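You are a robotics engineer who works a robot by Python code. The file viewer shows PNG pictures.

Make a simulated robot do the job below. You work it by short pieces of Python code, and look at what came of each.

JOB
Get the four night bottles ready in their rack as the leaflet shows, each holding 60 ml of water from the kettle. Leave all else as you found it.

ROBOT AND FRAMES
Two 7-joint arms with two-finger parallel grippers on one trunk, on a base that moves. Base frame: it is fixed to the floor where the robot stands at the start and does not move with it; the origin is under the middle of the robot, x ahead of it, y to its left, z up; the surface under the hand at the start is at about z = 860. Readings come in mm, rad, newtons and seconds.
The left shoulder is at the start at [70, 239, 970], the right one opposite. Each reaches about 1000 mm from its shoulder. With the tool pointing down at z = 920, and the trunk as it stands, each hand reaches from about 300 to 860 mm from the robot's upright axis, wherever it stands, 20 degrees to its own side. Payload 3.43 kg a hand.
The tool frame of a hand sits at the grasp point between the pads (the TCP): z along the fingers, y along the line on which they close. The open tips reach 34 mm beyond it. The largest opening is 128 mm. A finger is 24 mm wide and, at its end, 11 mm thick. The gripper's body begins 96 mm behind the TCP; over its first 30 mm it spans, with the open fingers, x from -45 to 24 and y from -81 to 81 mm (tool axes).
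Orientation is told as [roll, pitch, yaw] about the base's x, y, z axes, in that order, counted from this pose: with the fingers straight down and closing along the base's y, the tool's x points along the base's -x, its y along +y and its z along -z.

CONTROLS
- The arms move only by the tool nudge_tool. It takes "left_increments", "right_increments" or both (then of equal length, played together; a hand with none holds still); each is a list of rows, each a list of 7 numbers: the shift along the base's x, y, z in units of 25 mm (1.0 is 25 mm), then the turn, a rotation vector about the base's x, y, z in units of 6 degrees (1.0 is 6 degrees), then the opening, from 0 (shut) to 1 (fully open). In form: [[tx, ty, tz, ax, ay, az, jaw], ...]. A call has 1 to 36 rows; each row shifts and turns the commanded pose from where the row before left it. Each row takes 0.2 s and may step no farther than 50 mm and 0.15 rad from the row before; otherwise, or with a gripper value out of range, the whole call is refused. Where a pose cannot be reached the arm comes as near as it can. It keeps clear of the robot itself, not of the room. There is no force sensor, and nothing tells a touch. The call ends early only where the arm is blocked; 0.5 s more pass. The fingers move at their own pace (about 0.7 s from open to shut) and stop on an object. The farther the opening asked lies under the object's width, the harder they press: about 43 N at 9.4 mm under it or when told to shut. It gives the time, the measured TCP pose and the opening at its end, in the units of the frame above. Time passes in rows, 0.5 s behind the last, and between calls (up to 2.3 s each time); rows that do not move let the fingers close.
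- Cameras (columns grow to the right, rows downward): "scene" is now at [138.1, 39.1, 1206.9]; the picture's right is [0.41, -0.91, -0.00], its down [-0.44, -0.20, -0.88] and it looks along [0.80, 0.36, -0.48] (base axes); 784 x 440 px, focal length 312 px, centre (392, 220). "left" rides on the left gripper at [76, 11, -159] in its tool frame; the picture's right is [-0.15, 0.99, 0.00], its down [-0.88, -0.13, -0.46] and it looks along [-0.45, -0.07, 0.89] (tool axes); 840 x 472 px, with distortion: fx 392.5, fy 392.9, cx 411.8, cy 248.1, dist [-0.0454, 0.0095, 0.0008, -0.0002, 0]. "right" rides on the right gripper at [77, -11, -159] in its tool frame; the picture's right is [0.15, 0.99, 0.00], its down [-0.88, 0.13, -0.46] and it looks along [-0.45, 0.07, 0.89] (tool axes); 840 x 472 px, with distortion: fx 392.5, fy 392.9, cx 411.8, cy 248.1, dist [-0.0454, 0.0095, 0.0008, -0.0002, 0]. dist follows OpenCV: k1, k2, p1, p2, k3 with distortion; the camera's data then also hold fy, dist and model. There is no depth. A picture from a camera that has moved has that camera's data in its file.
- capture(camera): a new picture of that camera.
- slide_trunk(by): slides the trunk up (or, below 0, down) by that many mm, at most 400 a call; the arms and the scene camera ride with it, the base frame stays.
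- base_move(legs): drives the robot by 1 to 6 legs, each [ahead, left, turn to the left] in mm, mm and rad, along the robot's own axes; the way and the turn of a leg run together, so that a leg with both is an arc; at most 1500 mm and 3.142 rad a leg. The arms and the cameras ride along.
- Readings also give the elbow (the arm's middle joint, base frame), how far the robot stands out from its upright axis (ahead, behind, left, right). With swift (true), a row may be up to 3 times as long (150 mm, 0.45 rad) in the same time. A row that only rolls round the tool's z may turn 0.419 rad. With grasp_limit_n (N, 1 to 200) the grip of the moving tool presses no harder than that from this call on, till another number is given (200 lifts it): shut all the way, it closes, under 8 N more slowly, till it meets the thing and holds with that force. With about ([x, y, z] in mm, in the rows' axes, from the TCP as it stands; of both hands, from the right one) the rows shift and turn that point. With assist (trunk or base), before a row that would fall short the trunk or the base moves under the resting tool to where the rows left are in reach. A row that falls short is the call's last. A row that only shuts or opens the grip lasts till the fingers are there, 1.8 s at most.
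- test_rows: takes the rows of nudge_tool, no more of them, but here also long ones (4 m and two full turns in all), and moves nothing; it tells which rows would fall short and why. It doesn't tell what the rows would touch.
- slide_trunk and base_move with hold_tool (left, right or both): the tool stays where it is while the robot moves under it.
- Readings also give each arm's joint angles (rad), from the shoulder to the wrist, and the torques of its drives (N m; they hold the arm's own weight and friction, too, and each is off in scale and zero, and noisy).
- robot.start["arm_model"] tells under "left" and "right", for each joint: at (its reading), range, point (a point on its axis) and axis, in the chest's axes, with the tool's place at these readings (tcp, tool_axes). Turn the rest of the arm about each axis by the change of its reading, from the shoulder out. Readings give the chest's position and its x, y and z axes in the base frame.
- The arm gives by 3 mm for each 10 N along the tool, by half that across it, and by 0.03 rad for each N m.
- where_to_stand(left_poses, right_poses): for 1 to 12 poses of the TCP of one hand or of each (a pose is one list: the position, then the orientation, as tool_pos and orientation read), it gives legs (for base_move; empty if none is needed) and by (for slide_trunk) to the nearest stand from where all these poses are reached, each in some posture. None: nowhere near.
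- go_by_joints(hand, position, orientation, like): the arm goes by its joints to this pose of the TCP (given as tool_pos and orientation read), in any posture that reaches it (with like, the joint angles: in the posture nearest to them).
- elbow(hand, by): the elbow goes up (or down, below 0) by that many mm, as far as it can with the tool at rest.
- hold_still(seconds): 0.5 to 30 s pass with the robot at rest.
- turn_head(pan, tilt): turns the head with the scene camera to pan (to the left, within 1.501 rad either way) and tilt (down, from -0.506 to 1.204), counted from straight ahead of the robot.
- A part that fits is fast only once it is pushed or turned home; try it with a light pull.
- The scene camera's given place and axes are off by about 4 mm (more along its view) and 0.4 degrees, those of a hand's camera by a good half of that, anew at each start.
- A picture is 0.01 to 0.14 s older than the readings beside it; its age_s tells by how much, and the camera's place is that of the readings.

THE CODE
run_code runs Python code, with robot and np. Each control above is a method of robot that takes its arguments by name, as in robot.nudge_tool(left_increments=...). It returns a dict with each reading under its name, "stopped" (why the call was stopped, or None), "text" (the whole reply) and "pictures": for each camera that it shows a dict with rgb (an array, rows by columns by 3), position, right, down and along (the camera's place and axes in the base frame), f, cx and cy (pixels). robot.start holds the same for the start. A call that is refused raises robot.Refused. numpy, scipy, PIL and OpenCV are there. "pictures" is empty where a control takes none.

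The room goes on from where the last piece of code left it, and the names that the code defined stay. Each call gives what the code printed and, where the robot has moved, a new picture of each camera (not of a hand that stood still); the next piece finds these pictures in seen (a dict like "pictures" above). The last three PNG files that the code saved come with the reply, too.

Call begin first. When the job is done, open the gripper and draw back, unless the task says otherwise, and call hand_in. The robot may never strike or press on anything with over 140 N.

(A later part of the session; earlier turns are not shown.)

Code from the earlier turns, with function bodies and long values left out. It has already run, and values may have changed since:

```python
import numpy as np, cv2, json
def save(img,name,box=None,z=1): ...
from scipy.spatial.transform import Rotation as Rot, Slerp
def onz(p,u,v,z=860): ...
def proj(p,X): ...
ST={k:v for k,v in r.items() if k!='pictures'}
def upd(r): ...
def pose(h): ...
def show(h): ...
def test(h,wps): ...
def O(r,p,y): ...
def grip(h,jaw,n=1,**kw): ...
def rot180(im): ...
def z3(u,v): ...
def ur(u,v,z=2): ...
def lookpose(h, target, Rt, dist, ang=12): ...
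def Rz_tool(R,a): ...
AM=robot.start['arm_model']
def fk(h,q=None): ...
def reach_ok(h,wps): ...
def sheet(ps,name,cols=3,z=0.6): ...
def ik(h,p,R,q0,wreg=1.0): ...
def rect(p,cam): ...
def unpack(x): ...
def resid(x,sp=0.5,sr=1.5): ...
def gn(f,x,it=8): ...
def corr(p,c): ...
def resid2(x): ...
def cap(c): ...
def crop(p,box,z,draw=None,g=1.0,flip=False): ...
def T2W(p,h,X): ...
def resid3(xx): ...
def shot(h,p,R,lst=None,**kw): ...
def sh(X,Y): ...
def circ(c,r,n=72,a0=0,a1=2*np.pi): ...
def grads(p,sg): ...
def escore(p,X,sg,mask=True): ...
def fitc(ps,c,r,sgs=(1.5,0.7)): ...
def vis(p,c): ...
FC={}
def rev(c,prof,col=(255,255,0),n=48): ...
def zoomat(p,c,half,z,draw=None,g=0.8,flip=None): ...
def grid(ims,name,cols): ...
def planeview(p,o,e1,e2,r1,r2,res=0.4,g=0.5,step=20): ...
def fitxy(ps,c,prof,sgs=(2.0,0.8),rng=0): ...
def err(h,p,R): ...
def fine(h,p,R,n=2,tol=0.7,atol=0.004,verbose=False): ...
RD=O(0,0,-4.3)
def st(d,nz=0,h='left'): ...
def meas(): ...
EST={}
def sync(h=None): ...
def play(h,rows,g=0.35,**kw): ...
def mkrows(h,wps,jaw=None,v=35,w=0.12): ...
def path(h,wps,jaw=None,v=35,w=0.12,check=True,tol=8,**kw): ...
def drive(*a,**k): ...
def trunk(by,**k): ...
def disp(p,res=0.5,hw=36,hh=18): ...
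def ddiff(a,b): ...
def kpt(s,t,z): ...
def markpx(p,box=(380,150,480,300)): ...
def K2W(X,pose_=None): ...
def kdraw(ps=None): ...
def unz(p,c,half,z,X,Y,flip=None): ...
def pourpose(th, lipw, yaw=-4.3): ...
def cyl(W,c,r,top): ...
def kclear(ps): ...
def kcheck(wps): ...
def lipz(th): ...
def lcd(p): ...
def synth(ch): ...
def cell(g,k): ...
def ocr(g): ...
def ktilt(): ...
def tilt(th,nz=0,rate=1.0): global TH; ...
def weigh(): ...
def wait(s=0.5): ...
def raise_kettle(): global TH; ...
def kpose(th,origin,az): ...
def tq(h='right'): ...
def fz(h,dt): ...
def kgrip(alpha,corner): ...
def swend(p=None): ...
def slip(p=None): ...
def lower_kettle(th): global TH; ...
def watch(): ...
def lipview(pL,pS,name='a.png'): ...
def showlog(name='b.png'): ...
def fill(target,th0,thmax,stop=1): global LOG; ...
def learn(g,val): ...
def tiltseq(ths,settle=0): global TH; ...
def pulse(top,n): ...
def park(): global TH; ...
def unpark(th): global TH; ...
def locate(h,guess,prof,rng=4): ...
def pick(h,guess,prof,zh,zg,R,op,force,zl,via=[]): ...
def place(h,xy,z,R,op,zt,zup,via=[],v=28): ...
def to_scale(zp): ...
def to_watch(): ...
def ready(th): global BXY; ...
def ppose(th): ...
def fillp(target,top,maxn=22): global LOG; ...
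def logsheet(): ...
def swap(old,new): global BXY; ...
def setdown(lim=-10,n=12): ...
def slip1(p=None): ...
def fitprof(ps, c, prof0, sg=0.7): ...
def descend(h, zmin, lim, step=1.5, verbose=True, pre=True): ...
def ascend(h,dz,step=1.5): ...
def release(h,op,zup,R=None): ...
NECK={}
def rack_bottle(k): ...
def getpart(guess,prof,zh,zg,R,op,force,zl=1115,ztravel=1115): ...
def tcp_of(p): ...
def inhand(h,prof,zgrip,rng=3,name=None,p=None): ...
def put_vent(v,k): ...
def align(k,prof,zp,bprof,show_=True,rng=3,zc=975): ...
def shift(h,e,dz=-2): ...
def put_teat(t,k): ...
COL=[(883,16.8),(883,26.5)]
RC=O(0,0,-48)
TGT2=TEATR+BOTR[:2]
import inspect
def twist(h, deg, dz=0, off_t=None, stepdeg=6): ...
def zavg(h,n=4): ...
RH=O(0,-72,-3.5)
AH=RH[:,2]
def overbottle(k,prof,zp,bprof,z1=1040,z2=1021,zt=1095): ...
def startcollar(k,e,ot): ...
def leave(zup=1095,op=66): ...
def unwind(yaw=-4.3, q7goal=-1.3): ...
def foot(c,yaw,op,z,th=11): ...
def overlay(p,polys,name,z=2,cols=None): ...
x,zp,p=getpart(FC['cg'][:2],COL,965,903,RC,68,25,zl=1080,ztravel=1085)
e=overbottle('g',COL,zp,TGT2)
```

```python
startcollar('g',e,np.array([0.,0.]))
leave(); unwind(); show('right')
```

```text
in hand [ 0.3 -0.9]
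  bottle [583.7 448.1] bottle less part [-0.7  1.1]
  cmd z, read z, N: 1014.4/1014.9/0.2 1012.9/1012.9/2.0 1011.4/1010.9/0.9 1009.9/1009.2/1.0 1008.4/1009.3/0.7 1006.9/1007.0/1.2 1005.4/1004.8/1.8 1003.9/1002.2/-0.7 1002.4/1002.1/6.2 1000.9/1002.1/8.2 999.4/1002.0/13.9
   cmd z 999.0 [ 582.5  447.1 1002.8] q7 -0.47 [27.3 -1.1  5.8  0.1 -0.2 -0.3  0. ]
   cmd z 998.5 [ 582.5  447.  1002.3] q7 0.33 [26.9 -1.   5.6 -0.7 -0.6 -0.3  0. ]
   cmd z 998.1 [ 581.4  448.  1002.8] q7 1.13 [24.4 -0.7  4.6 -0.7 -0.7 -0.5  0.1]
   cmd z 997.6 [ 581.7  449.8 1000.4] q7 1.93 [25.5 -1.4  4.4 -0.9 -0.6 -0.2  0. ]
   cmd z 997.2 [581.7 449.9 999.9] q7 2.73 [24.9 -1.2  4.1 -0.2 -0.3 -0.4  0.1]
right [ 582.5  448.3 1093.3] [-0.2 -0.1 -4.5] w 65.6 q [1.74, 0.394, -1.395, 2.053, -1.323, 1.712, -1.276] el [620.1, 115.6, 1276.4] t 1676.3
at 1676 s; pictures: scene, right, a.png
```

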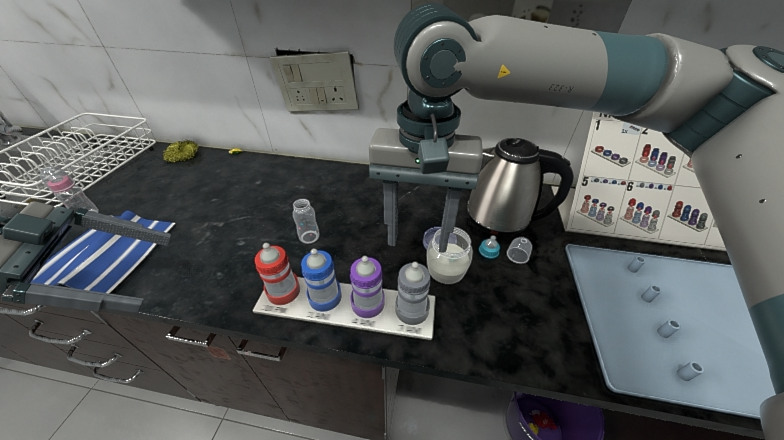

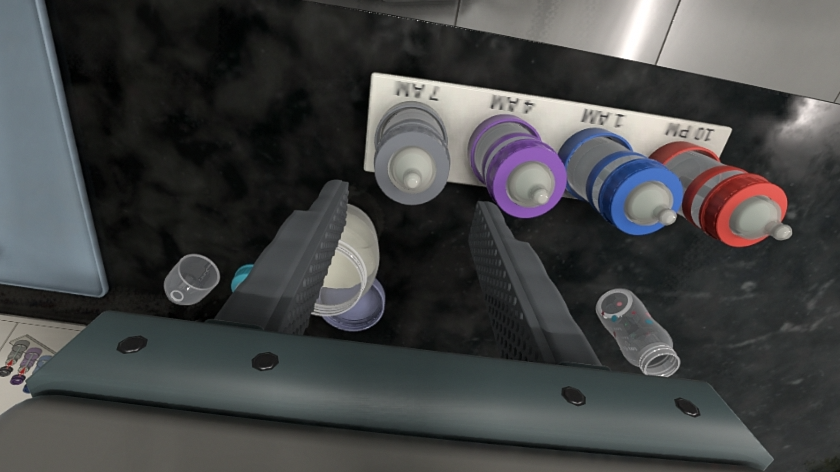

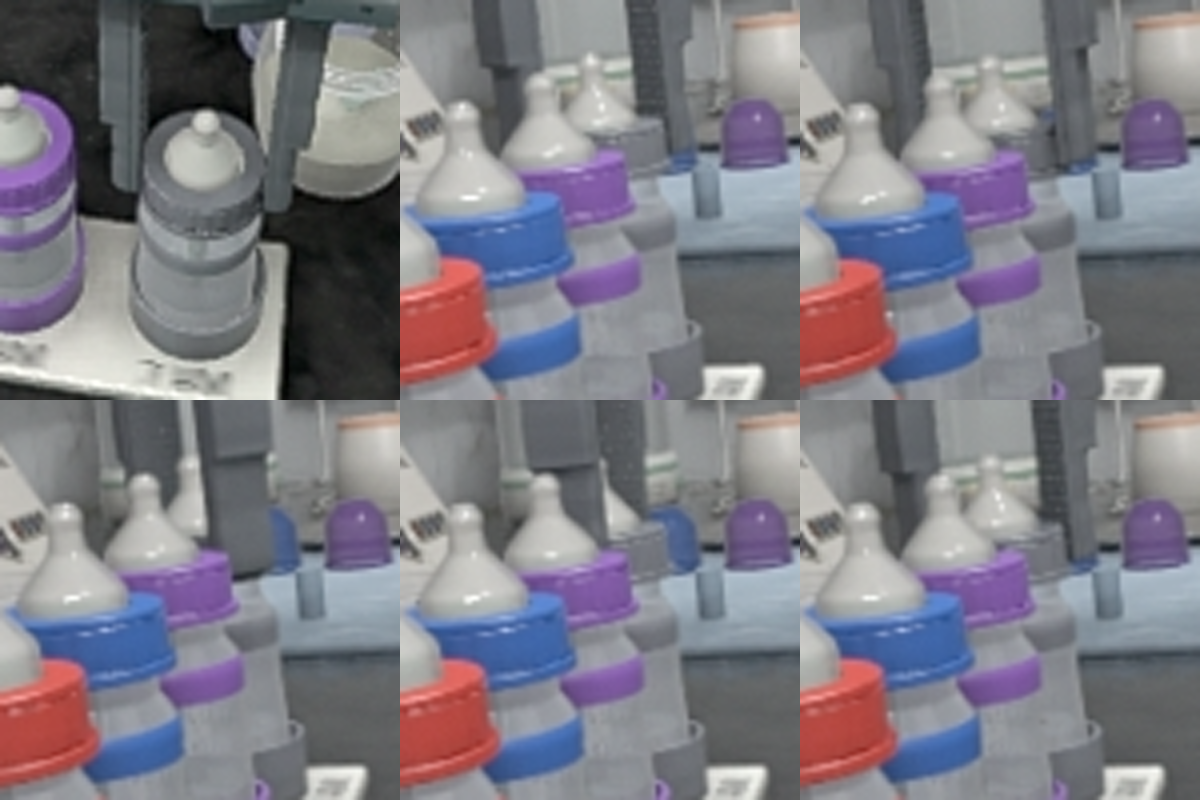

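```python
print(robot.start['arm_model']['left'])
ps=[]
for pan,tilt in[(1.5,0.95),(1.5,0.3),(-1.5,0.95),(0,0.75)]:
    upd(robot.turn_head(pan=pan,tilt=tilt)); ps.append(cap('scene'))
sheet(ps,'a.png',2,1.0)
```

```text
{'at': [-0.31398, 2.36126, 0.50126, 1.56888, 2.31308, -1.62001, 0.34732], 'range': [[-1.15192, 2.96706], [-0.40143, 2.56563], [-2.56563, 2.56563], [0.03491, 2.51327], [-2.86234, 2.86234], [-2.00713, 2.00713], [-3.00197, 3.00197]], 'point': [[66.7, 162.4, 0.7], [66.7, 238.5, 0.8], [94.6, 328.9, 87.9], [190.4, 528.5, 292.7], [298.5, 514.8, 320.8], [513.4, 436.9, 333.3], [513.7, 437.0, 278.3]], 'axis': [[0.0, -1.0, -0.0009], [0.9522, 0.0003, -0.3056], [-0.2172, -0.7028, -0.6774], [0.269, 0.624, -0.7337], [-0.9387, 0.3402, -0.0549], [-0.3405, -0.9402, -0.0031], [-0.0065, -0.001, 1.0]], 'slides': [False, False, False, False, False, False, False], 'tcp': [514.9, 437.2, 97.3], 'tool_axes': [[-1.0, 0.0002, -0.0065], [0.0002, 1.0, 0.001], [0.0065, 0.001, -1.0]]}
at 1685 s; pictures: scene, a.png
```

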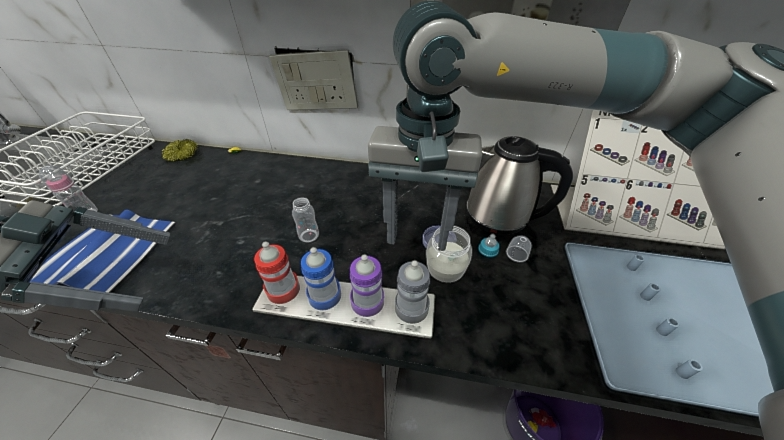

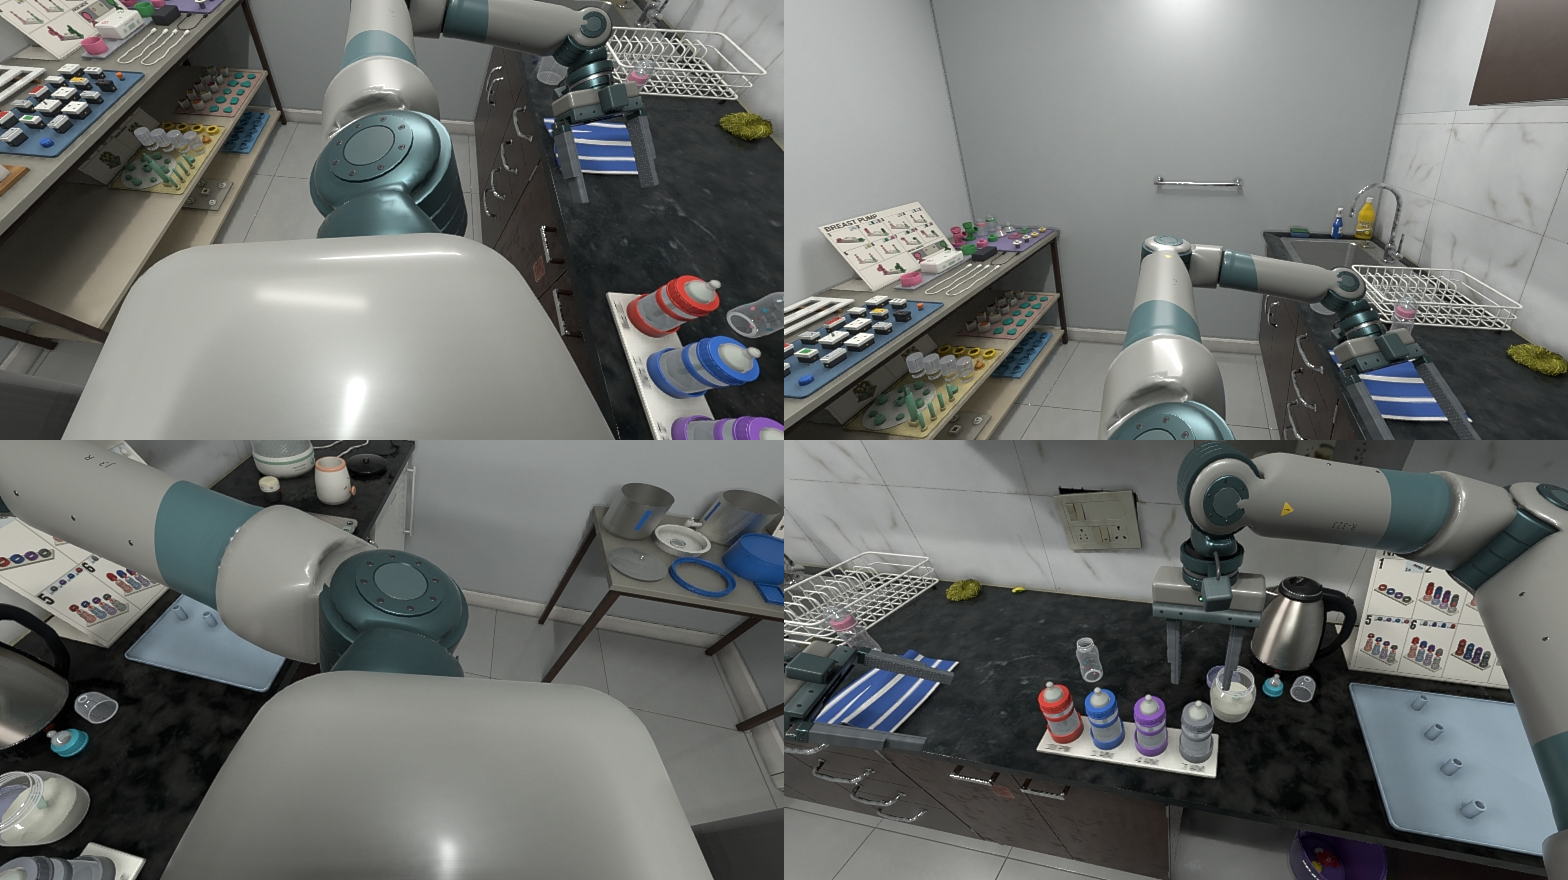

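```python
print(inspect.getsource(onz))
p=ps[0]
print('far foot',onz(p,[284,124],0)); print('near foot?',onz(p,[52,347],0))
print('far foot (2nd pic)',onz(ps[1],[1066-784,343],0))
f=onz(ps[1],[1066-784,343],0)
for z in(700,750,800,850): print(z,'top corner',onz(ps[1],[1059-784,230],z),'edge',onz(p,[0,222],z),onz(p,[120,112],z))
```

```text
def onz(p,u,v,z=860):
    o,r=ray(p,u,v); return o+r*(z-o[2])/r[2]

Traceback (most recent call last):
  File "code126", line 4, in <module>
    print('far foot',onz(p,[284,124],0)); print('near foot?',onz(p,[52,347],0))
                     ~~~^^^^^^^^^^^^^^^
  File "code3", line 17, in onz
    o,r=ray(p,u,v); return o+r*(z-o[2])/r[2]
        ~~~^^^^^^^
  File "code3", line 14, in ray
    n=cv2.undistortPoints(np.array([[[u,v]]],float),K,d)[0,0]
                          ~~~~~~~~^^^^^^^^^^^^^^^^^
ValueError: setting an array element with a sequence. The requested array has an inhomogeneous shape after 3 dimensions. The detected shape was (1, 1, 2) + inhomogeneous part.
at 1685 s; pictures: none, as the robot has not moved
```

```python
print('far foot',onz(p,284,124,0)); print('near foot?',onz(p,52,347,0))
print('far foot (2nd pic)',onz(ps[1],1066-784,343,0))
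for z in(700,750,800,850): print(z,'top corner',onz(ps[1],1059-784,230,z),'edge',onz(p,0,222,z),onz(p,120,112,z))
# general IK for planning
from scipy.optimize import least_squares
def fkq(h,q,base,cz):
    m=AM[h]; T=np.eye(4); pts=[]
    for i in range(7):
        a=np.array(m['axis'][i]); a=a/np.linalg.norm(a); c=np.array(m['point'][i])
        pts.append(T[:3,:3]@c+T[:3,3]); Rj=Rot.from_rotvec(a*(q[i]-m['at'][i])).as_matrix()
        Tj=np.eye(4);Tj[:3,:3]=Rj;Tj[:3,3]=c-Rj@c; T=T@Tj
    tcp=T[:3,:3]@np.array(m['tcp'])+T[:3,3]; Rt=T[:3,:3]@np.array(m['tool_axes']).T
    C=Rot.from_euler('z',base[2]).as_matrix(); c0=np.array([base[0],base[1],cz])+C@[7,4,0]
    return [C@x+c0 for x in pts],C@tcp+c0,C@Rt
def ikq(h,P,R,base,cz,q0,mar=0.15,wq=3):
    rg=np.array(AM[h]['range']); lo,hi=rg[:,0]+mar,rg[:,1]-mar; q0=np.clip(q0,lo+1e-3,hi-1e-3)
    def f(q):
        _,t,Rt=fkq(h,q,base,cz); return np.r_[t-P,200*Rot.from_matrix(Rt@R.T).as_rotvec(),wq*(q-q0)*0.1]
    s=least_squares(f,q0,bounds=(lo,hi)); pts,t,Rt=fkq(h,s.x,base,cz)
    return s.x,np.linalg.norm(s.fun[:6]),pts[3]
q0=np.array(ST['left_joint angles'])
for base,cz in[((0,500,0.3),1200),((-30,480,0.3),1200),((-30,480,0.4),1200),((0,500,0.3),1300),((-30,480,0.3),1300),((0,440,0.3),1260)]:
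    print(base,cz)
    for k,back in[('r',100),('r',0),('g',100),('g',0)]:
        q,e_,el=ikq('left',np.array([*NECK[k],926])-back*AH,RH,base,cz,q0); print('   ',k,back,np.round(q,2).tolist(),'%.1f'%e_,el.round())
    q,e_,el=ikq('right',np.array([*NECK['r'],1000]),RD,base,cz,np.array(ST['right_joint angles'])); print('    right r',np.round(q,2).tolist(),'%.1f'%e_,el.round())
```

```text
far foot [-650.8 2352.7    0. ]
near foot? [-1286.8   819.6     0. ]
far foot (2nd pic) [-642.8 2355.2    0. ]
700 top corner [-766.1 2739.9  700. ] edge [-917.3  985.9  700. ] [-858.  1484.9  700. ]
750 top corner [-704.1 2594.3  750. ] edge [-839.3  952.5  750. ] [-784.3 1415.7  750. ]
800 top corner [-642.  2448.6  800. ] edge [-761.4  919.2  800. ] [-710.7 1346.6  800. ]
850 top corner [-580. 2303.  850.] edge [-683.5  885.9  850. ] [-637.  1277.5  850. ]
(0, 500, 0.3) 1200
    r 100 [0.96, 0.62, -1.64, 2.36, 2.71, 1.4, -1.66] 32.1 [ 219. 1056.  990.]
    r 0 [0.92, 0.55, -1.54, 2.12, 2.71, 1.22, -1.66] 28.5 [ 233. 1033.  973.]
    g 100 [0.8, -0.08, -1.58, 2.16, 2.71, 1.84, -1.95] 0.0 [309. 778. 905.]
    g 0 [0.71, -0.09, -1.39, 1.89, 2.71, 1.51, -2.03] 0.0 [289. 771. 884.]
    right r [1.61, 0.19, -1.55, 1.45, -1.53, 1.61, -1.51] 0.0 [ 562.  374. 1221.]
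(-30, 480, 0.3) 1200
    r 100 [1.3, 0.65, -2.0, 2.35, 2.71, 1.4, -1.35] 26.7 [ 226. 1060. 1092.]
    r 0 [1.2, 0.57, -1.84, 2.04, 2.71, 1.15, -1.35] 31.4 [ 242. 1033. 1059.]
    g 100 [0.74, -0.04, -1.46, 2.13, 2.71, 1.72, -2.04] 0.0 [261. 774. 889.]
    g 0 [0.65, -0.08, -1.27, 1.85, 2.71, 1.39, -2.14] 0.0 [243. 751. 871.]
    right r [1.62, 0.13, -1.55, 1.28, -1.53, 1.61, -1.61] 0.0 [ 527.  380. 1222.]
(-30, 480, 0.4) 1200
    r 100 [1.37, 0.53, -2.07, 2.28, 2.71, 1.34, -1.28] 30.4 [ 213. 1054. 1110.]
    r 0 [1.28, 0.45, -1.92, 1.96, 2.71, 1.1, -1.28] 33.6 [ 231. 1025. 1075.]
    g 100 [0.69, -0.11, -1.45, 2.08, 2.71, 1.63, -2.11] 0.0 [225. 767. 878.]
    g 0 [0.62, -0.17, -1.27, 1.78, 2.71, 1.31, -2.2] 0.0 [214. 736. 867.]
    right r [1.61, 0.28, -1.55, 1.4, -1.53, 1.61, -1.54] 0.0 [ 551.  375. 1220.]
(0, 500, 0.3) 1300
    r 100 [0.96, 0.63, -1.81, 2.27, 2.68, 1.36, -1.53] 0.0 [ 215. 1057. 1086.]
    r 0 [0.85, 0.53, -1.58, 1.97, 2.71, 1.1, -1.61] 3.5 [ 221. 1021. 1048.]
    g 100 [0.66, -0.0, -1.66, 2.0, 2.57, 1.64, -1.84] 0.0 [258. 798. 961.]
    g 0 [0.82, -0.05, -1.69, 1.71, 2.71, 1.45, -1.65] 0.0 [ 310.  796. 1007.]
    right r [1.49, 0.19, -1.63, 1.44, -1.64, 1.49, -1.51] 0.0 [ 561.  375. 1265.]
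(-30, 480, 0.3) 1300
    r 100 [1.02, 0.65, -1.82, 2.2, 2.71, 1.28, -1.48] 0.9 [ 191. 1046. 1107.]
    r 0 [0.97, 0.54, -1.69, 1.88, 2.71, 1.05, -1.48] 6.7 [ 214. 1010. 1081.]
    g 100 [0.77, 0.03, -1.69, 1.97, 2.66, 1.61, -1.76] 0.0 [257. 803. 990.]
    g 0 [0.8, -0.01, -1.61, 1.68, 2.71, 1.35, -1.7] 0.0 [ 274.  788. 1003.]
    right r [1.49, 0.13, -1.63, 1.27, -1.62, 1.49, -1.62] 0.0 [ 525.  381. 1266.]
(0, 440, 0.3) 1260
    r 100 [1.39, 0.68, -2.23, 2.35, 2.71, 1.39, -1.19] 2.1 [ 252. 1031. 1180.]
    r 0 [1.29, 0.61, -2.06, 2.04, 2.71, 1.15, -1.19] 10.0 [ 267. 1009. 1146.]
    g 100 [0.82, 0.11, -1.7, 2.18, 2.69, 1.74, -1.79] 0.0 [293. 798. 966.]
    g 0 [0.75, 0.09, -1.51, 1.9, 2.71, 1.42, -1.86] 0.0 [279. 786. 948.]
    right r [1.54, 0.04, -1.6, 1.26, -1.58, 1.53, -1.55] 0.0 [ 546.  376. 1249.]
at 1685 s; pictures: none, as the robot has not moved
```

```python
trunk(80); sync()
drive(-30,500,0.093); drive(-30,500,0.3)
show('left'); show('right')
base=ST['robot x, y, heading']; cz=ST['chest position'][2]
for q0 in([1.0,0.6,-1.7,2.1,2.6,1.2,-1.5],[1.0,0.6,-1.7,2.1,-0.4,-1.2,1.6]):
    for k,back in[('r',130),('r',0),('g',130),('g',0)]:
        q,e_,el=ikq('left',np.array([*NECK[k],926])-back*AH,RH,base,cz,np.array(q0)); print('   ',k,back,np.round(q,2).tolist(),'%.1f'%e_,el.round())
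PH=np.array([*NECK['r'],926.])
t=test('left',[([400,900,1050],O(0,-62,-45)),([440,780,1000],O(0,-70,-15)),(PH-120*AH,RH),(PH,RH)])
```

```text
base [-27.1, 500.5, 0.101] 
base [-26.5, 499.2, 0.301] 
left [ 282.9 1029.2 1100. ] [  0.1 -55.2 -60.6] w 127.9 q [1.798, 1.625, -1.906, 1.915, 2.454, -1.101, -1.349] el [-148.3, 1161.4, 1271.1] t 1691.2
right [ 430.9  600.  1173.5] [-0.3  0.   7. ] w 65.6 q [1.745, 0.393, -1.396, 2.051, -1.319, 1.71, -1.276] el [531.8, 281.4, 1357.6] t 1691.2
    r 130 [0.95, 0.65, -1.74, 2.33, 2.71, 1.38, -1.6] 2.5 [ 181. 1061. 1067.]
    r 0 [0.89, 0.51, -1.56, 1.92, 2.71, 1.07, -1.6] 11.3 [ 207. 1016. 1037.]
    g 130 [0.8, -0.03, -1.74, 2.06, 2.67, 1.76, -1.76] 0.0 [275. 800. 981.]
    g 0 [0.78, -0.06, -1.57, 1.69, 2.71, 1.38, -1.76] 0.0 [277. 788. 981.]
    r 130 [0.95, 0.64, -1.73, 2.34, -0.41, -1.38, 1.54] 0.0 [ 183. 1061. 1069.]
    r 0 [1.01, 0.51, -1.69, 1.94, -0.33, -1.12, 1.61] 0.0 [ 234. 1022. 1073.]
    g 130 [0.81, -0.03, -1.75, 2.06, -0.46, -1.77, 1.39] 0.0 [279. 800. 985.]
    g 0 [0.9, -0.06, -1.69, 1.69, -0.35, -1.43, 1.51] 0.0 [ 306.  795. 1014.]
every row is in reach
at 1691 s; pictures: scene, right, left
```

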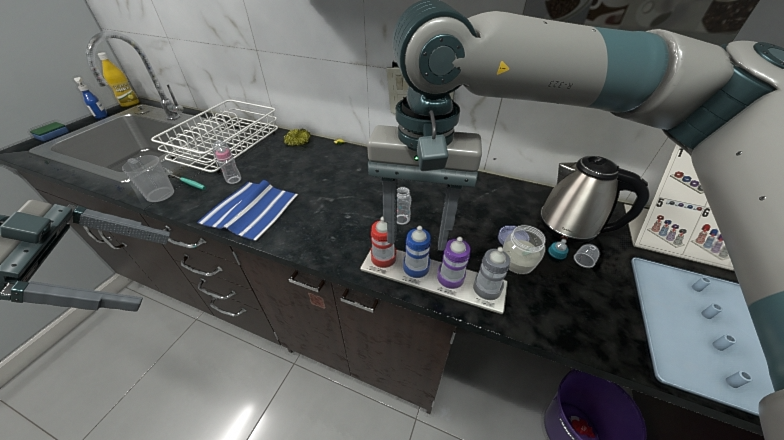

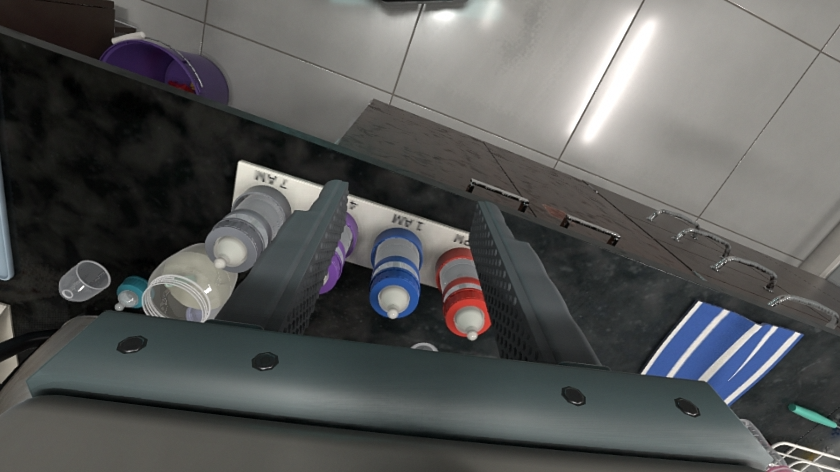

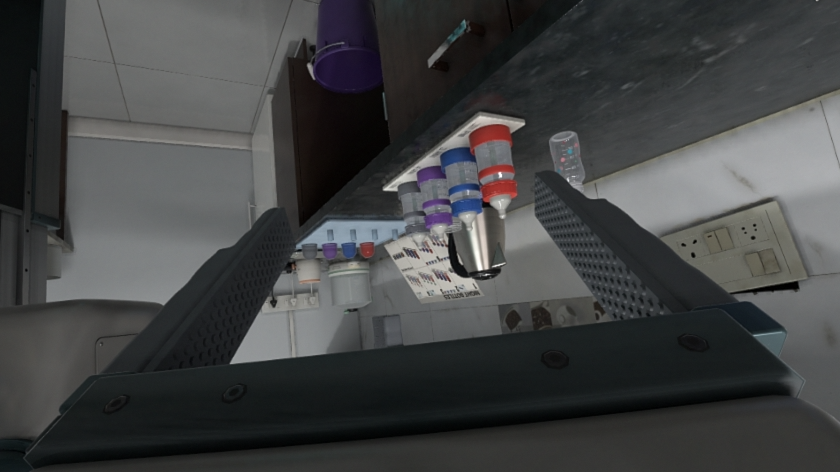

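```python
path('right',[([590,600,1150],RD,25)])
path('left',[([400,900,1050],O(0,-62,-45),25),([440,780,1000],O(0,-70,-15),25),(PH-120*AH,RH,20)],jaw=72/128)
wait(); show('left'); show('right')
pL=cap('left'); pR=cap('right')
prof=[(946.0,27),(934.8,27.6)]
save(zoomat(pL,[*NECK['r'],945],130,3,rev(NECK['r'],prof+[(979,26.5)])),'a.png')
```

```text
left [483.7 718.4 963. ] [  0.2 -71.6  -4. ] w 76.8 q [1.311, 0.55, -2.136, 2.32, 2.777, 1.485, -1.267] el [255.3, 1041.3, 1163.3] t 1700.4
right [ 589.8  596.5 1148.5] [ 0.1 -0.1 -4.2] w 65.6 q [1.695, 0.431, -1.461, 1.635, -1.452, 1.721, -1.55] el [535.0, 262.4, 1330.4] t 1700.4
at 1700 s; pictures: scene, right, left, a.png
```

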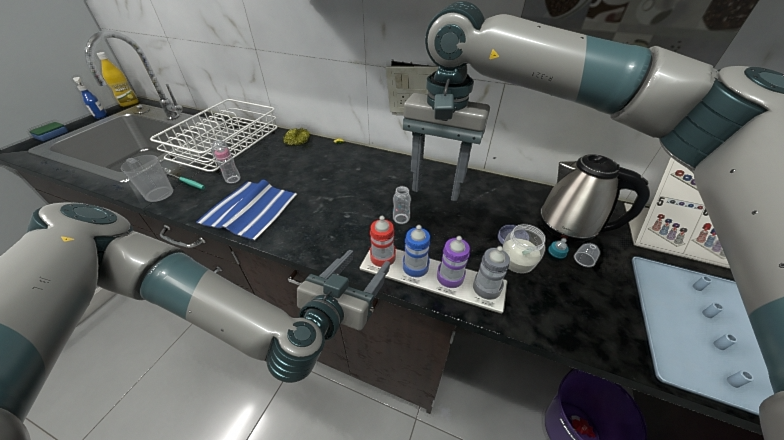

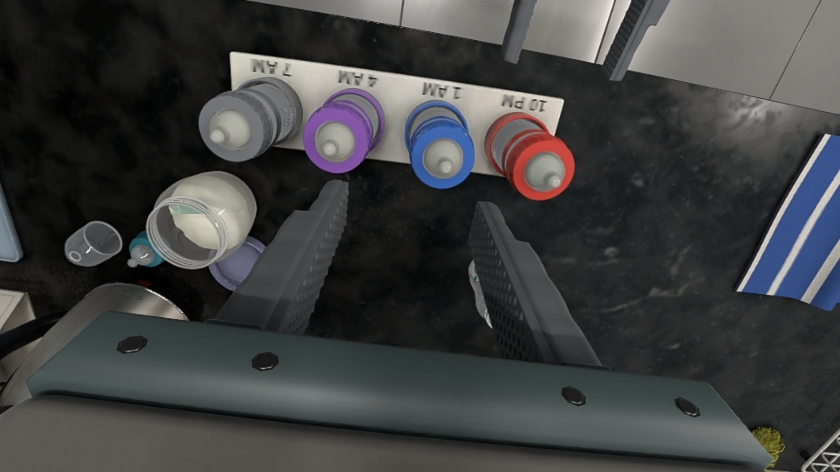

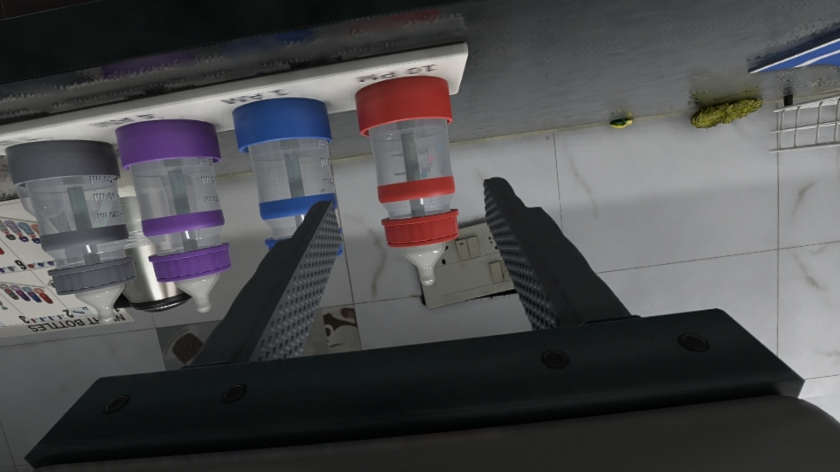

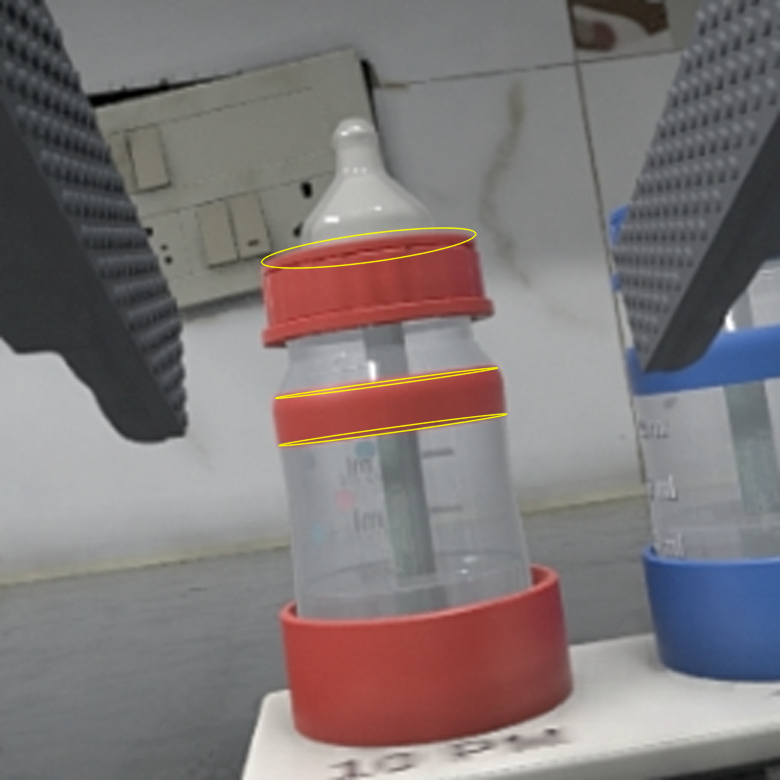

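```python
grip('left',66/128,3,grasp_limit_n=30); wait(); show('left')
BAND=[(946.0,27),(934.8,27.6)]
def latfit(pL,c,zs=(938,943),r=27.6):
    # lateral place of the bottle in the left picture from the two silhouette edges of its coloured band
    n=np.array(pL['position'])[:2]-np.array(c[:2]); n/=np.linalg.norm(n); tdir=np.array([n[1],-n[0]]); out=[]
    im=cv2.GaussianBlur(pL['rgb'].astype(np.float32),(0,0),0.7)
    for s in(1,-1):
        ds=np.arange(r-6,r+6,0.1); prof=0
        for z in np.linspace(*zs,5):
            X=np.array([[*(np.array(c[:2])+s*d*tdir),z] for d in ds]); uv=proj(pL,X).astype(np.float32)
            prof=prof+cv2.remap(im,uv[None,:,0],uv[None,:,1],cv2.INTER_LINEAR)[0]
        g=np.linalg.norm(prof[8:]-prof[:-8],axis=1); out.append(s*ds[np.argmax(g)+4])
    return tdir*np.mean(out),(out[0]-out[1])/2
path('left',[(PH-65*AH,RH,12)]); wait()
pL=cap('left'); print(latfit(pL,NECK['r'])); show('left')
save(zoomat(pL,[*NECK['r'],945],150,3,rev(NECK['r'],BAND+[(979,26.5)])),'a.png')
```

```text
left [483.7 718.7 962.9] [  0.  -71.5  -3.8] w 66.7 q [1.311, 0.55, -2.135, 2.32, 2.779, 1.484, -1.267] el [255.2, 1045.4, 1163.4] t 1701.7
(array([0.1, 1.1]), np.float64(28.050000000000093))
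left [536.9 712.4 946.8] [  0.  -71.5  -3.8] w 66.7 q [1.316, 0.501, -2.107, 2.157, 2.815, 1.365, -1.23] el [269.2, 1030.8, 1167.6] t 1703.9
at 1704 s; pictures: scene, left, a.png
```

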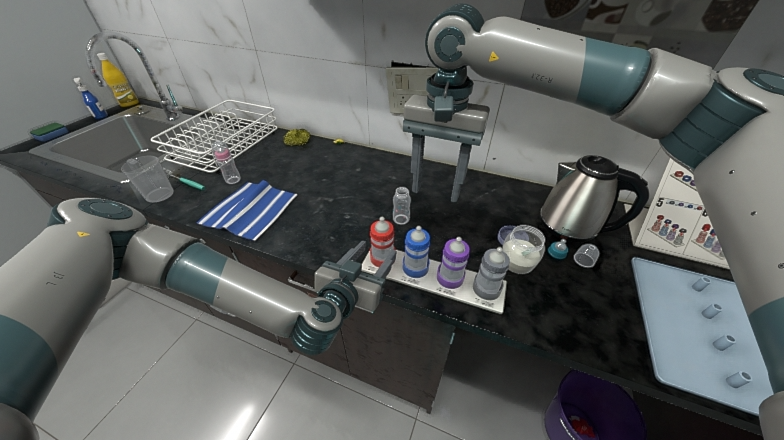

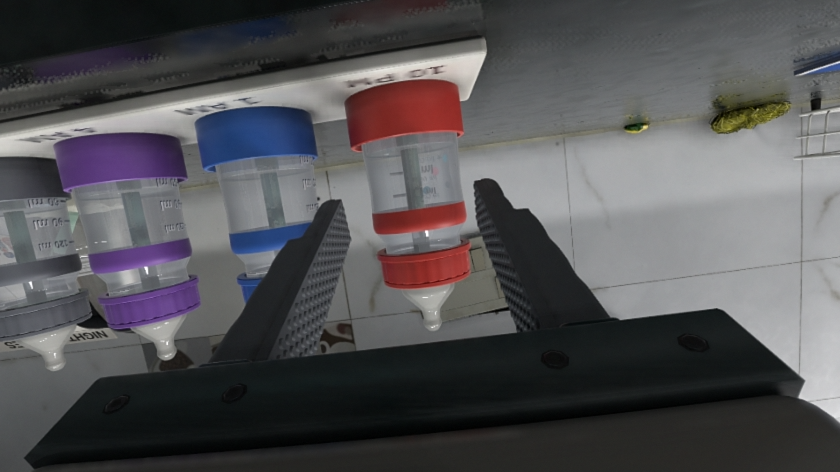

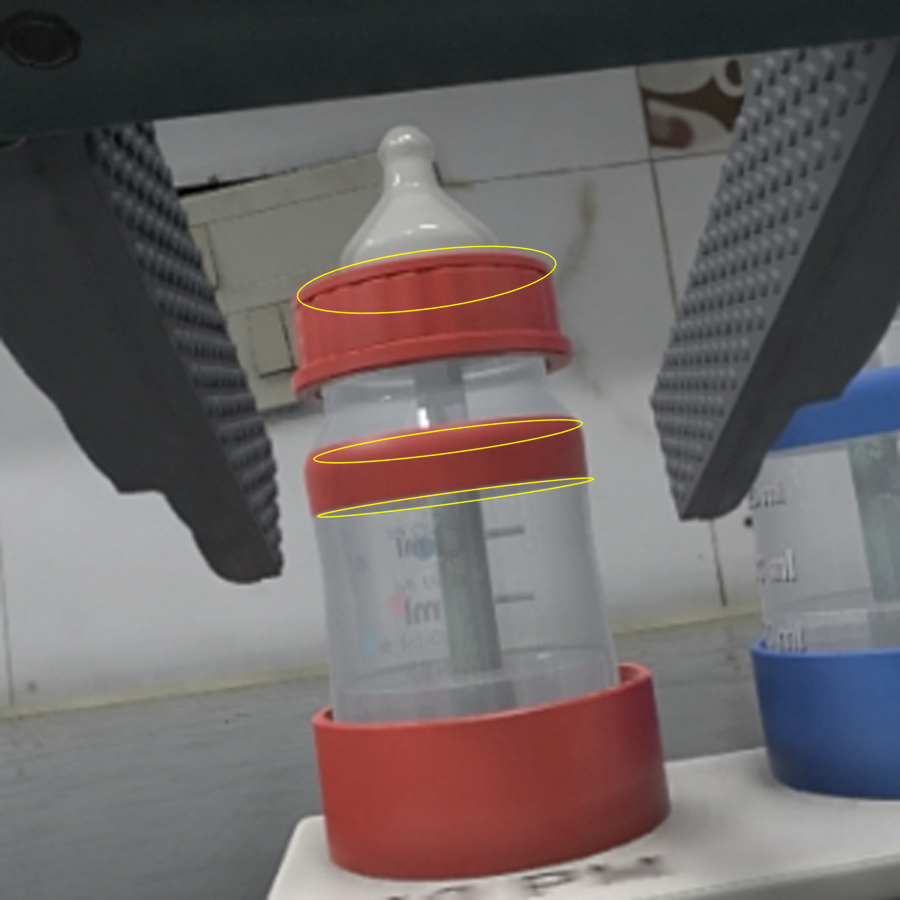

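```python
d,_=latfit(pL,NECK['r']); PH=np.array([*(NECK['r']+d),924.5])
path('left',[(PH-50*AH,RH,8),(PH,RH,10)]); wait(); show('left')
grip('left',0,1,grasp_limit_n=30); wait(); show('left')
RT=O(0,0,60)
path('right',[([*NECK['r'],1100],RD,20)]); unwind(60,-2.7); show('right')
path('right',[([*NECK['r'],1060],RT,15)]); wait()
def colfit(p,c,z0=979,rng=3):
    return fitxy([p],c,[(z0,26.5)],rng=rng)
p=cap('right'); x=colfit(p,NECK['r'],978); print(x); show('right')
save(zoomat(p,[*x,978],80,4,rev(x,[(978,26.5)])),'a.png')
```

```text
left [598.2 708.9 923.6] [  0.5 -72.   -3.8] w 66.7 q [1.312, 0.433, -2.082, 1.948, 2.838, 1.234, -1.187] el [290.2, 1007.5, 1163.3] t 1706.6
left [598.2 708.9 923.5] [  0.2 -71.9  -3.4] w 54.6 q [1.312, 0.433, -2.082, 1.948, 2.84, 1.23, -1.187] el [290.2, 1007.5, 1163.3] t 1707.8
right [ 597.5  709.8 1099.6] [ 0.1  0.1 59.8] w 65.6 q [1.623, 0.173, -1.491, 1.349, -1.541, 1.669, -2.705] el [528.7, 374.8, 1303.8] t 1711.3
[599.8 710.4]
right [ 597.5  709.6 1060.1] [ 0.   0.1 59.6] w 65.6 q [1.573, 0.178, -1.518, 1.363, -1.581, 1.621, -2.697] el [530.5, 374.2, 1283.8] t 1713.1
at 1713 s; pictures: scene, right, left, a.png
```

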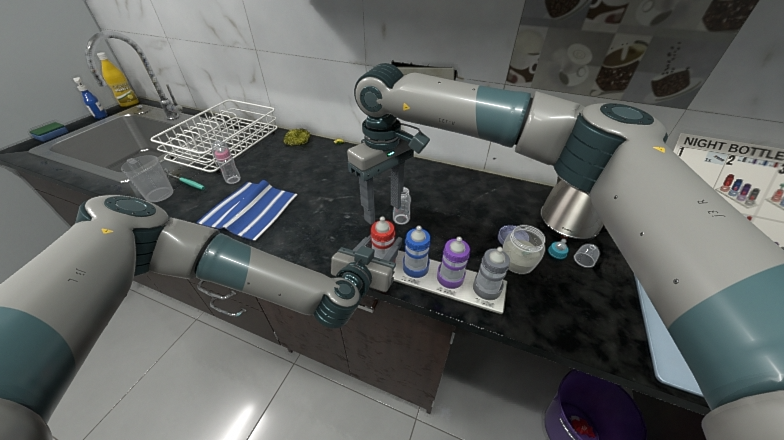

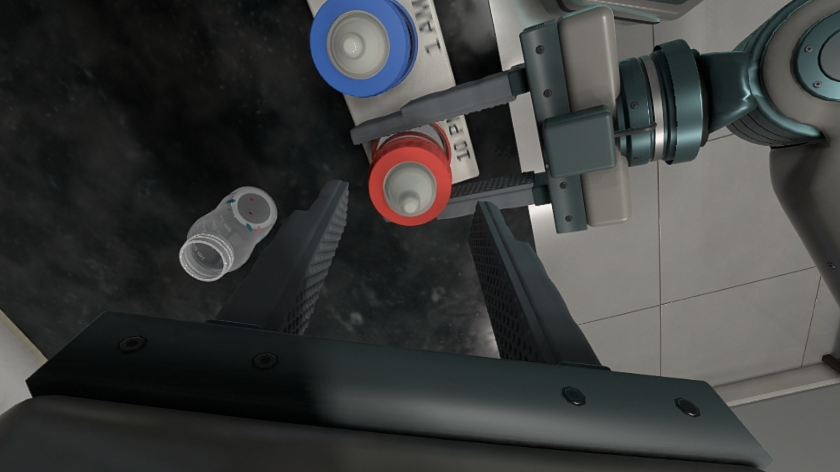

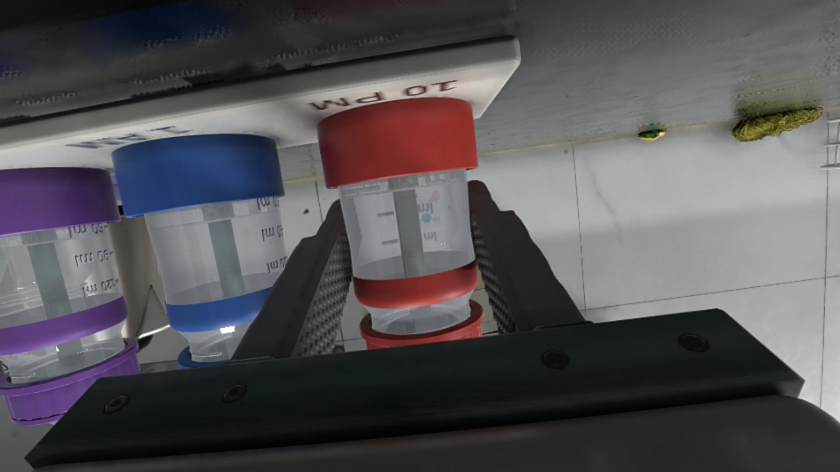

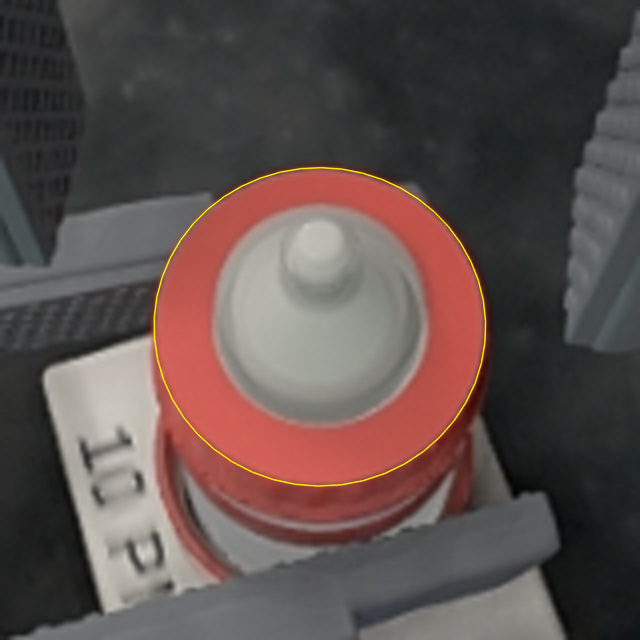

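```python
def oncollar(c,ztop,force=25):
    R=EST['right'][1]; bias=R[:2,1]*-0.8
    path('right',[([*(c-bias),ztop+60],R,10),([*(c-bias),ztop+21],R,10)]); wait()
    p=cap('right'); t,_=tcp_of(p); x=colfit(p,c,ztop); e=x-bias-t[:2]; print('  collar',x,'tcp',t,'e',e)
    if np.abs(e).max()>3.5: raise RuntimeError('off')
    shift('right',e*0.8,0); grip('right',0,1,grasp_limit_n=force); wait(); print('  w',ST['right_grip_width'],tq()); return x
def screw(lim=0.45,step=24,qmax=2.85,pitch=3.5):
    tot=0; log=[]
    while ST['right_joint angles'][6]+np.radians(step)<qmax:
        twist('right',-step,-pitch*step/360,None); tot+=step; T=tq()
        log.append('%d: z%.1f t7 %.2f t1 %.1f'%(tot,pose('right')[0][2],T[6],T[0]))
        if abs(T[6])>lim: break
    print('  '+' | '.join(log)); return tot,abs(T[6])>lim
x=oncollar(x,978)
pa=cap('left')
print(screw()); show('right'); show('left'); print(tq('left'))
pb=cap('left')
grid([zoomat(p,[*NECK['r'],935],130,3) for p in(pa,pb)],'a.png',2)
```

```text
collar [600.7 710.6] tcp [599.3 708.6 999.2] e [0.6 2.4]
  w 52.2 [39.7 -1.5 10.2  1.5  0.1 -0.3  0. ]
  24: z998.9 t7 0.10 t1 39.8 | 48: z998.6 t7 0.10 t1 39.4 | 72: z998.4 t7 0.42 t1 39.4 | 96: z998.3 t7 0.80 t1 39.6
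(96, np.True_)
right [598.1 710.2 998.3] [ -0.1  -0.2 -34.7] w 51.9 q [1.47, 0.169, -1.525, 1.347, -1.682, 1.578, -1.061] el [530.0, 376.9, 1237.4] t 1724.2
left [597.6 710.2 925.2] [ -0.9 -71.8  -4. ] w 54.2 q [1.318, 0.445, -2.087, 1.95, 2.826, 1.196, -1.18] el [284.1, 1011.3, 1164.9] t 1724.2
[23.5  0.1  9.3  2.1 -0.7  0.8  0.2]
at 1724 s; pictures: scene, right, a.png
```

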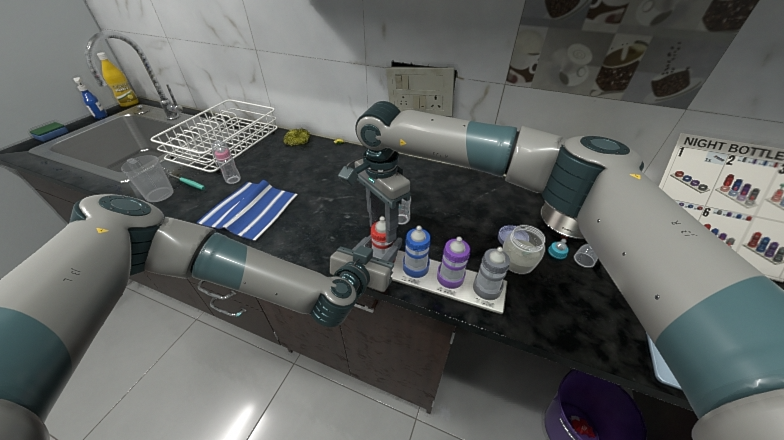

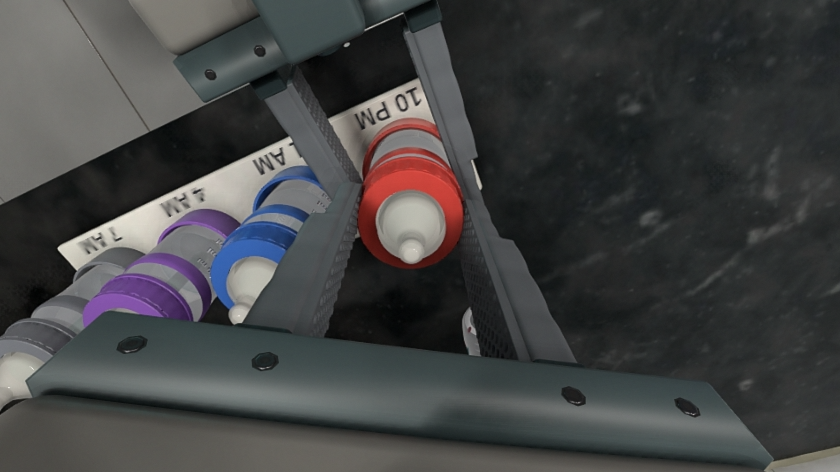

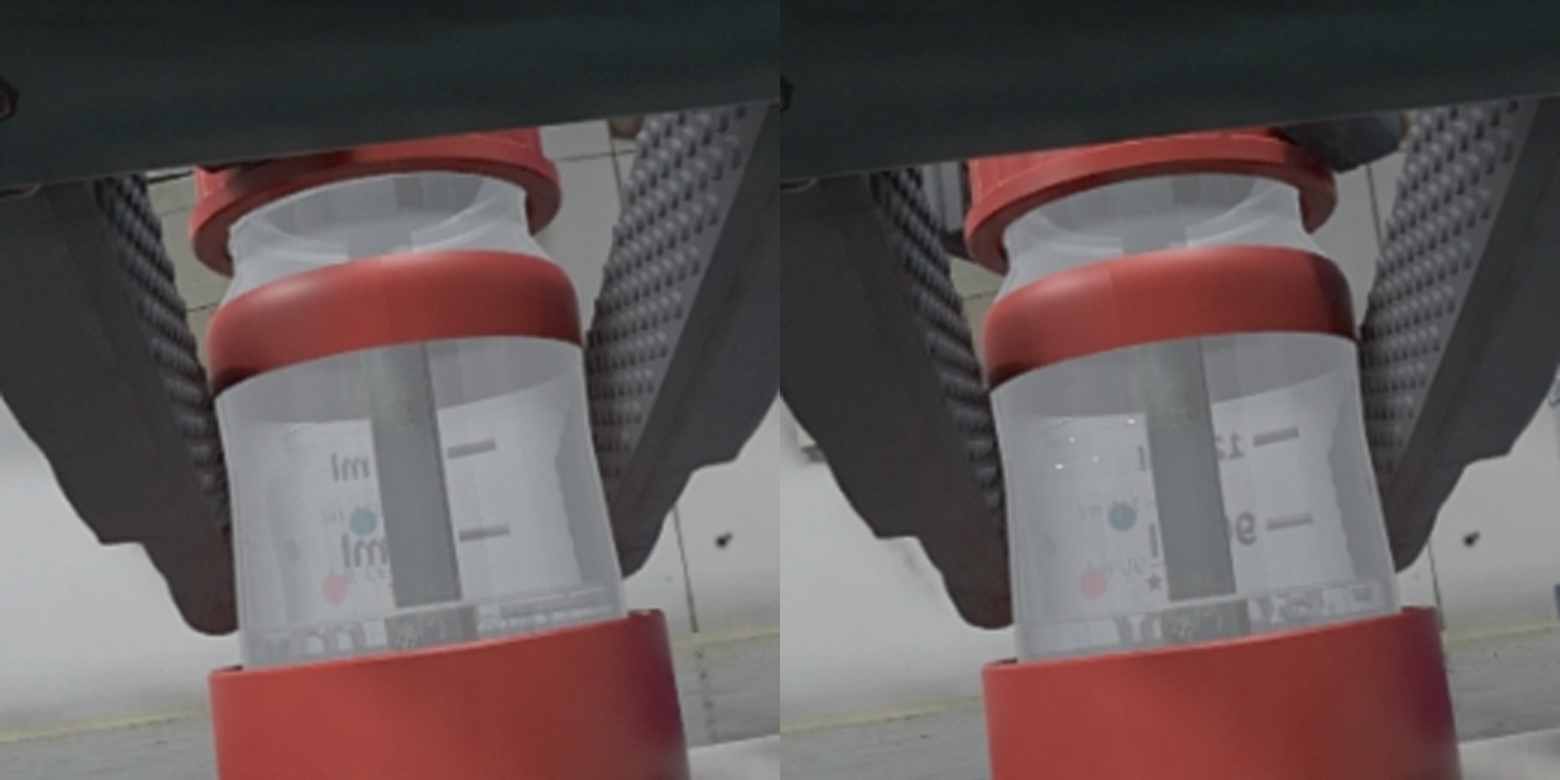

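```python
grip('left',0,1,grasp_limit_n=45); grip('right',0,1,grasp_limit_n=38); wait(); print(ST['left_grip_width'],ST['right_grip_width'],tq())
ims=[zoomat(cap('left'),[*NECK['r'],930],80,3)]
for i in range(5):
    twist('right',-4,0,None); T=tq(); print(i,'yaw %.1f'%np.degrees(ST['right_orientation'][2]),'t7 %.2f'%T[6],ST['left_grip_width'],ST['right_grip_width'],pose('left')[0])
    ims.append(zoomat(cap('left'),[*NECK['r'],930],80,3))
    if abs(T[6])>1.25: break
grid(ims,'a.png',3)
```

```text
54.1 51.8 [39.6 -1.3 11.6  0.6  0.2 -0.5  0.7]
0 yaw -37.2 t7 1.35 54.1 52.0 [596.3 710.7 924.4]
at 1727 s; pictures: scene, a.png
```

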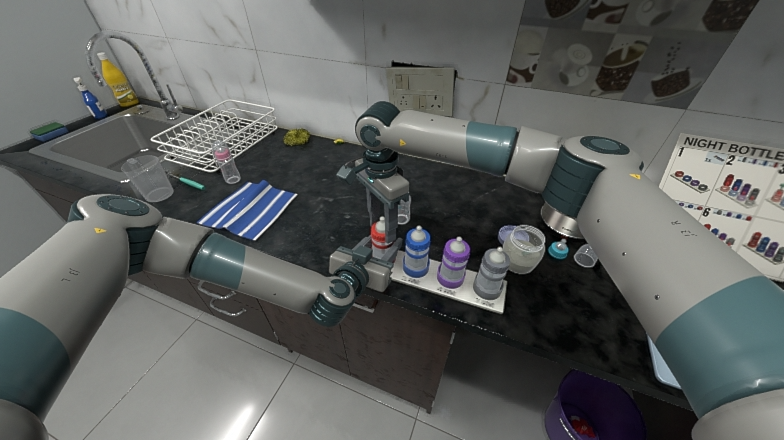

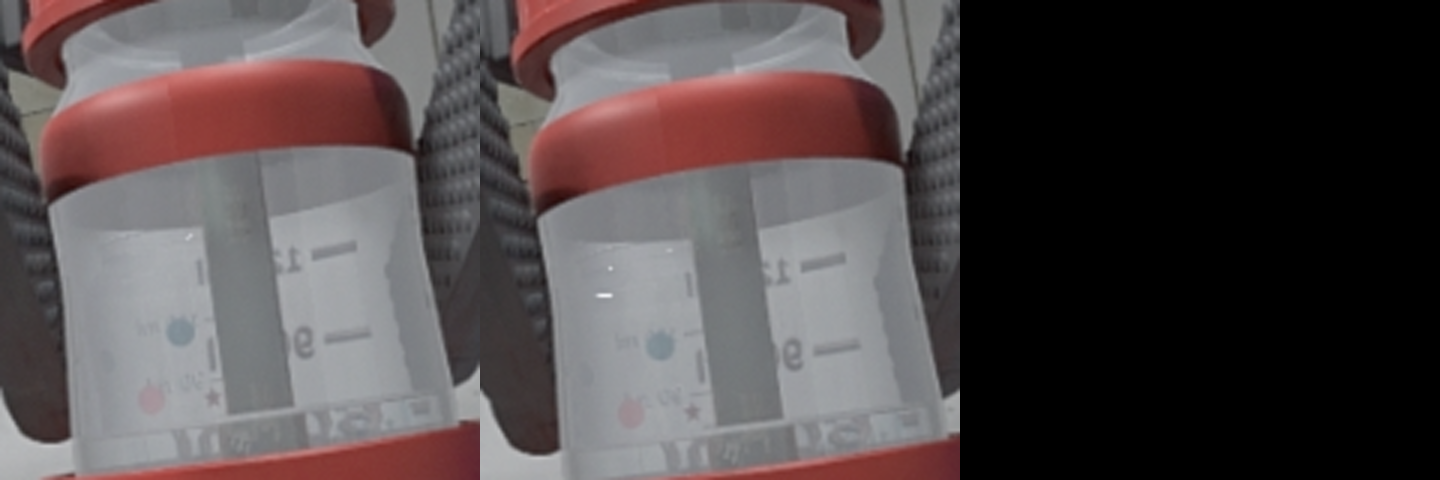

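```python
twist('right',4.5,0,None); print('t7',tq()[6])
ascend('right',4,2); shift('right',[0,0],-4); print(tq())
def letgo():
    grip('right',66/128,2); wait(); sync('right'); p,R=EST['right']
    grip('left',66/128,3); wait(); sync('left')
    path('right',[([*p[:2],p[2]+12],R,6),([*p[:2],1065],R,18)])
letgo(); show('right'); show('left')
def leftto(k):
    P0=EST['left'][0]; P=np.array([*NECK[k],924.5])
    path('left',[(P0-20*AH,RH,8),(P0-85*AH,RH,15),(P-85*AH,RH,18),(P-68*AH,RH,10)]); wait()
    pL=cap('left'); d,r=latfit(pL,NECK[k]); print('  lateral',d,'r %.1f'%r); show('left')
    save(zoomat(pL,[*NECK[k],945],150,3,rev(NECK[k]+d,BAND+[(981,26.5)])),'a.png'); return d
d=leftto('b')
```

```text
t7 0.28
  up: cmd z, read z, N: 1000.1/998.8/7.6 1002.1/999.7/10.3
[42.1 -0.2 11.4  0.8 -0.2 -0.2  0.2]
right [ 599.3  710.3 1065.9] [ -0.2  -0.3 -35.6] w 65.9 q [1.557, 0.164, -1.478, 1.347, -1.611, 1.656, -1.04] el [528.5, 379.7, 1274.8] t 1735.5
left [596.9 710.5 924.3] [ -0.4 -72.   -3. ] w 66.2 q [1.311, 0.435, -2.08, 1.948, 2.838, 1.229, -1.185] el [291.2, 1007.8, 1161.8] t 1735.5
  lateral [0.  0.2] r 28.2
left [531.8 623.9 946.2] [ -0.3 -72.   -2.9] w 66.2 q [1.208, 0.316, -2.005, 2.122, 2.854, 1.525, -1.326] el [302.5, 959.6, 1120.9] t 1740.1
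at 1740 s; pictures: scene, right, left, a.png
```

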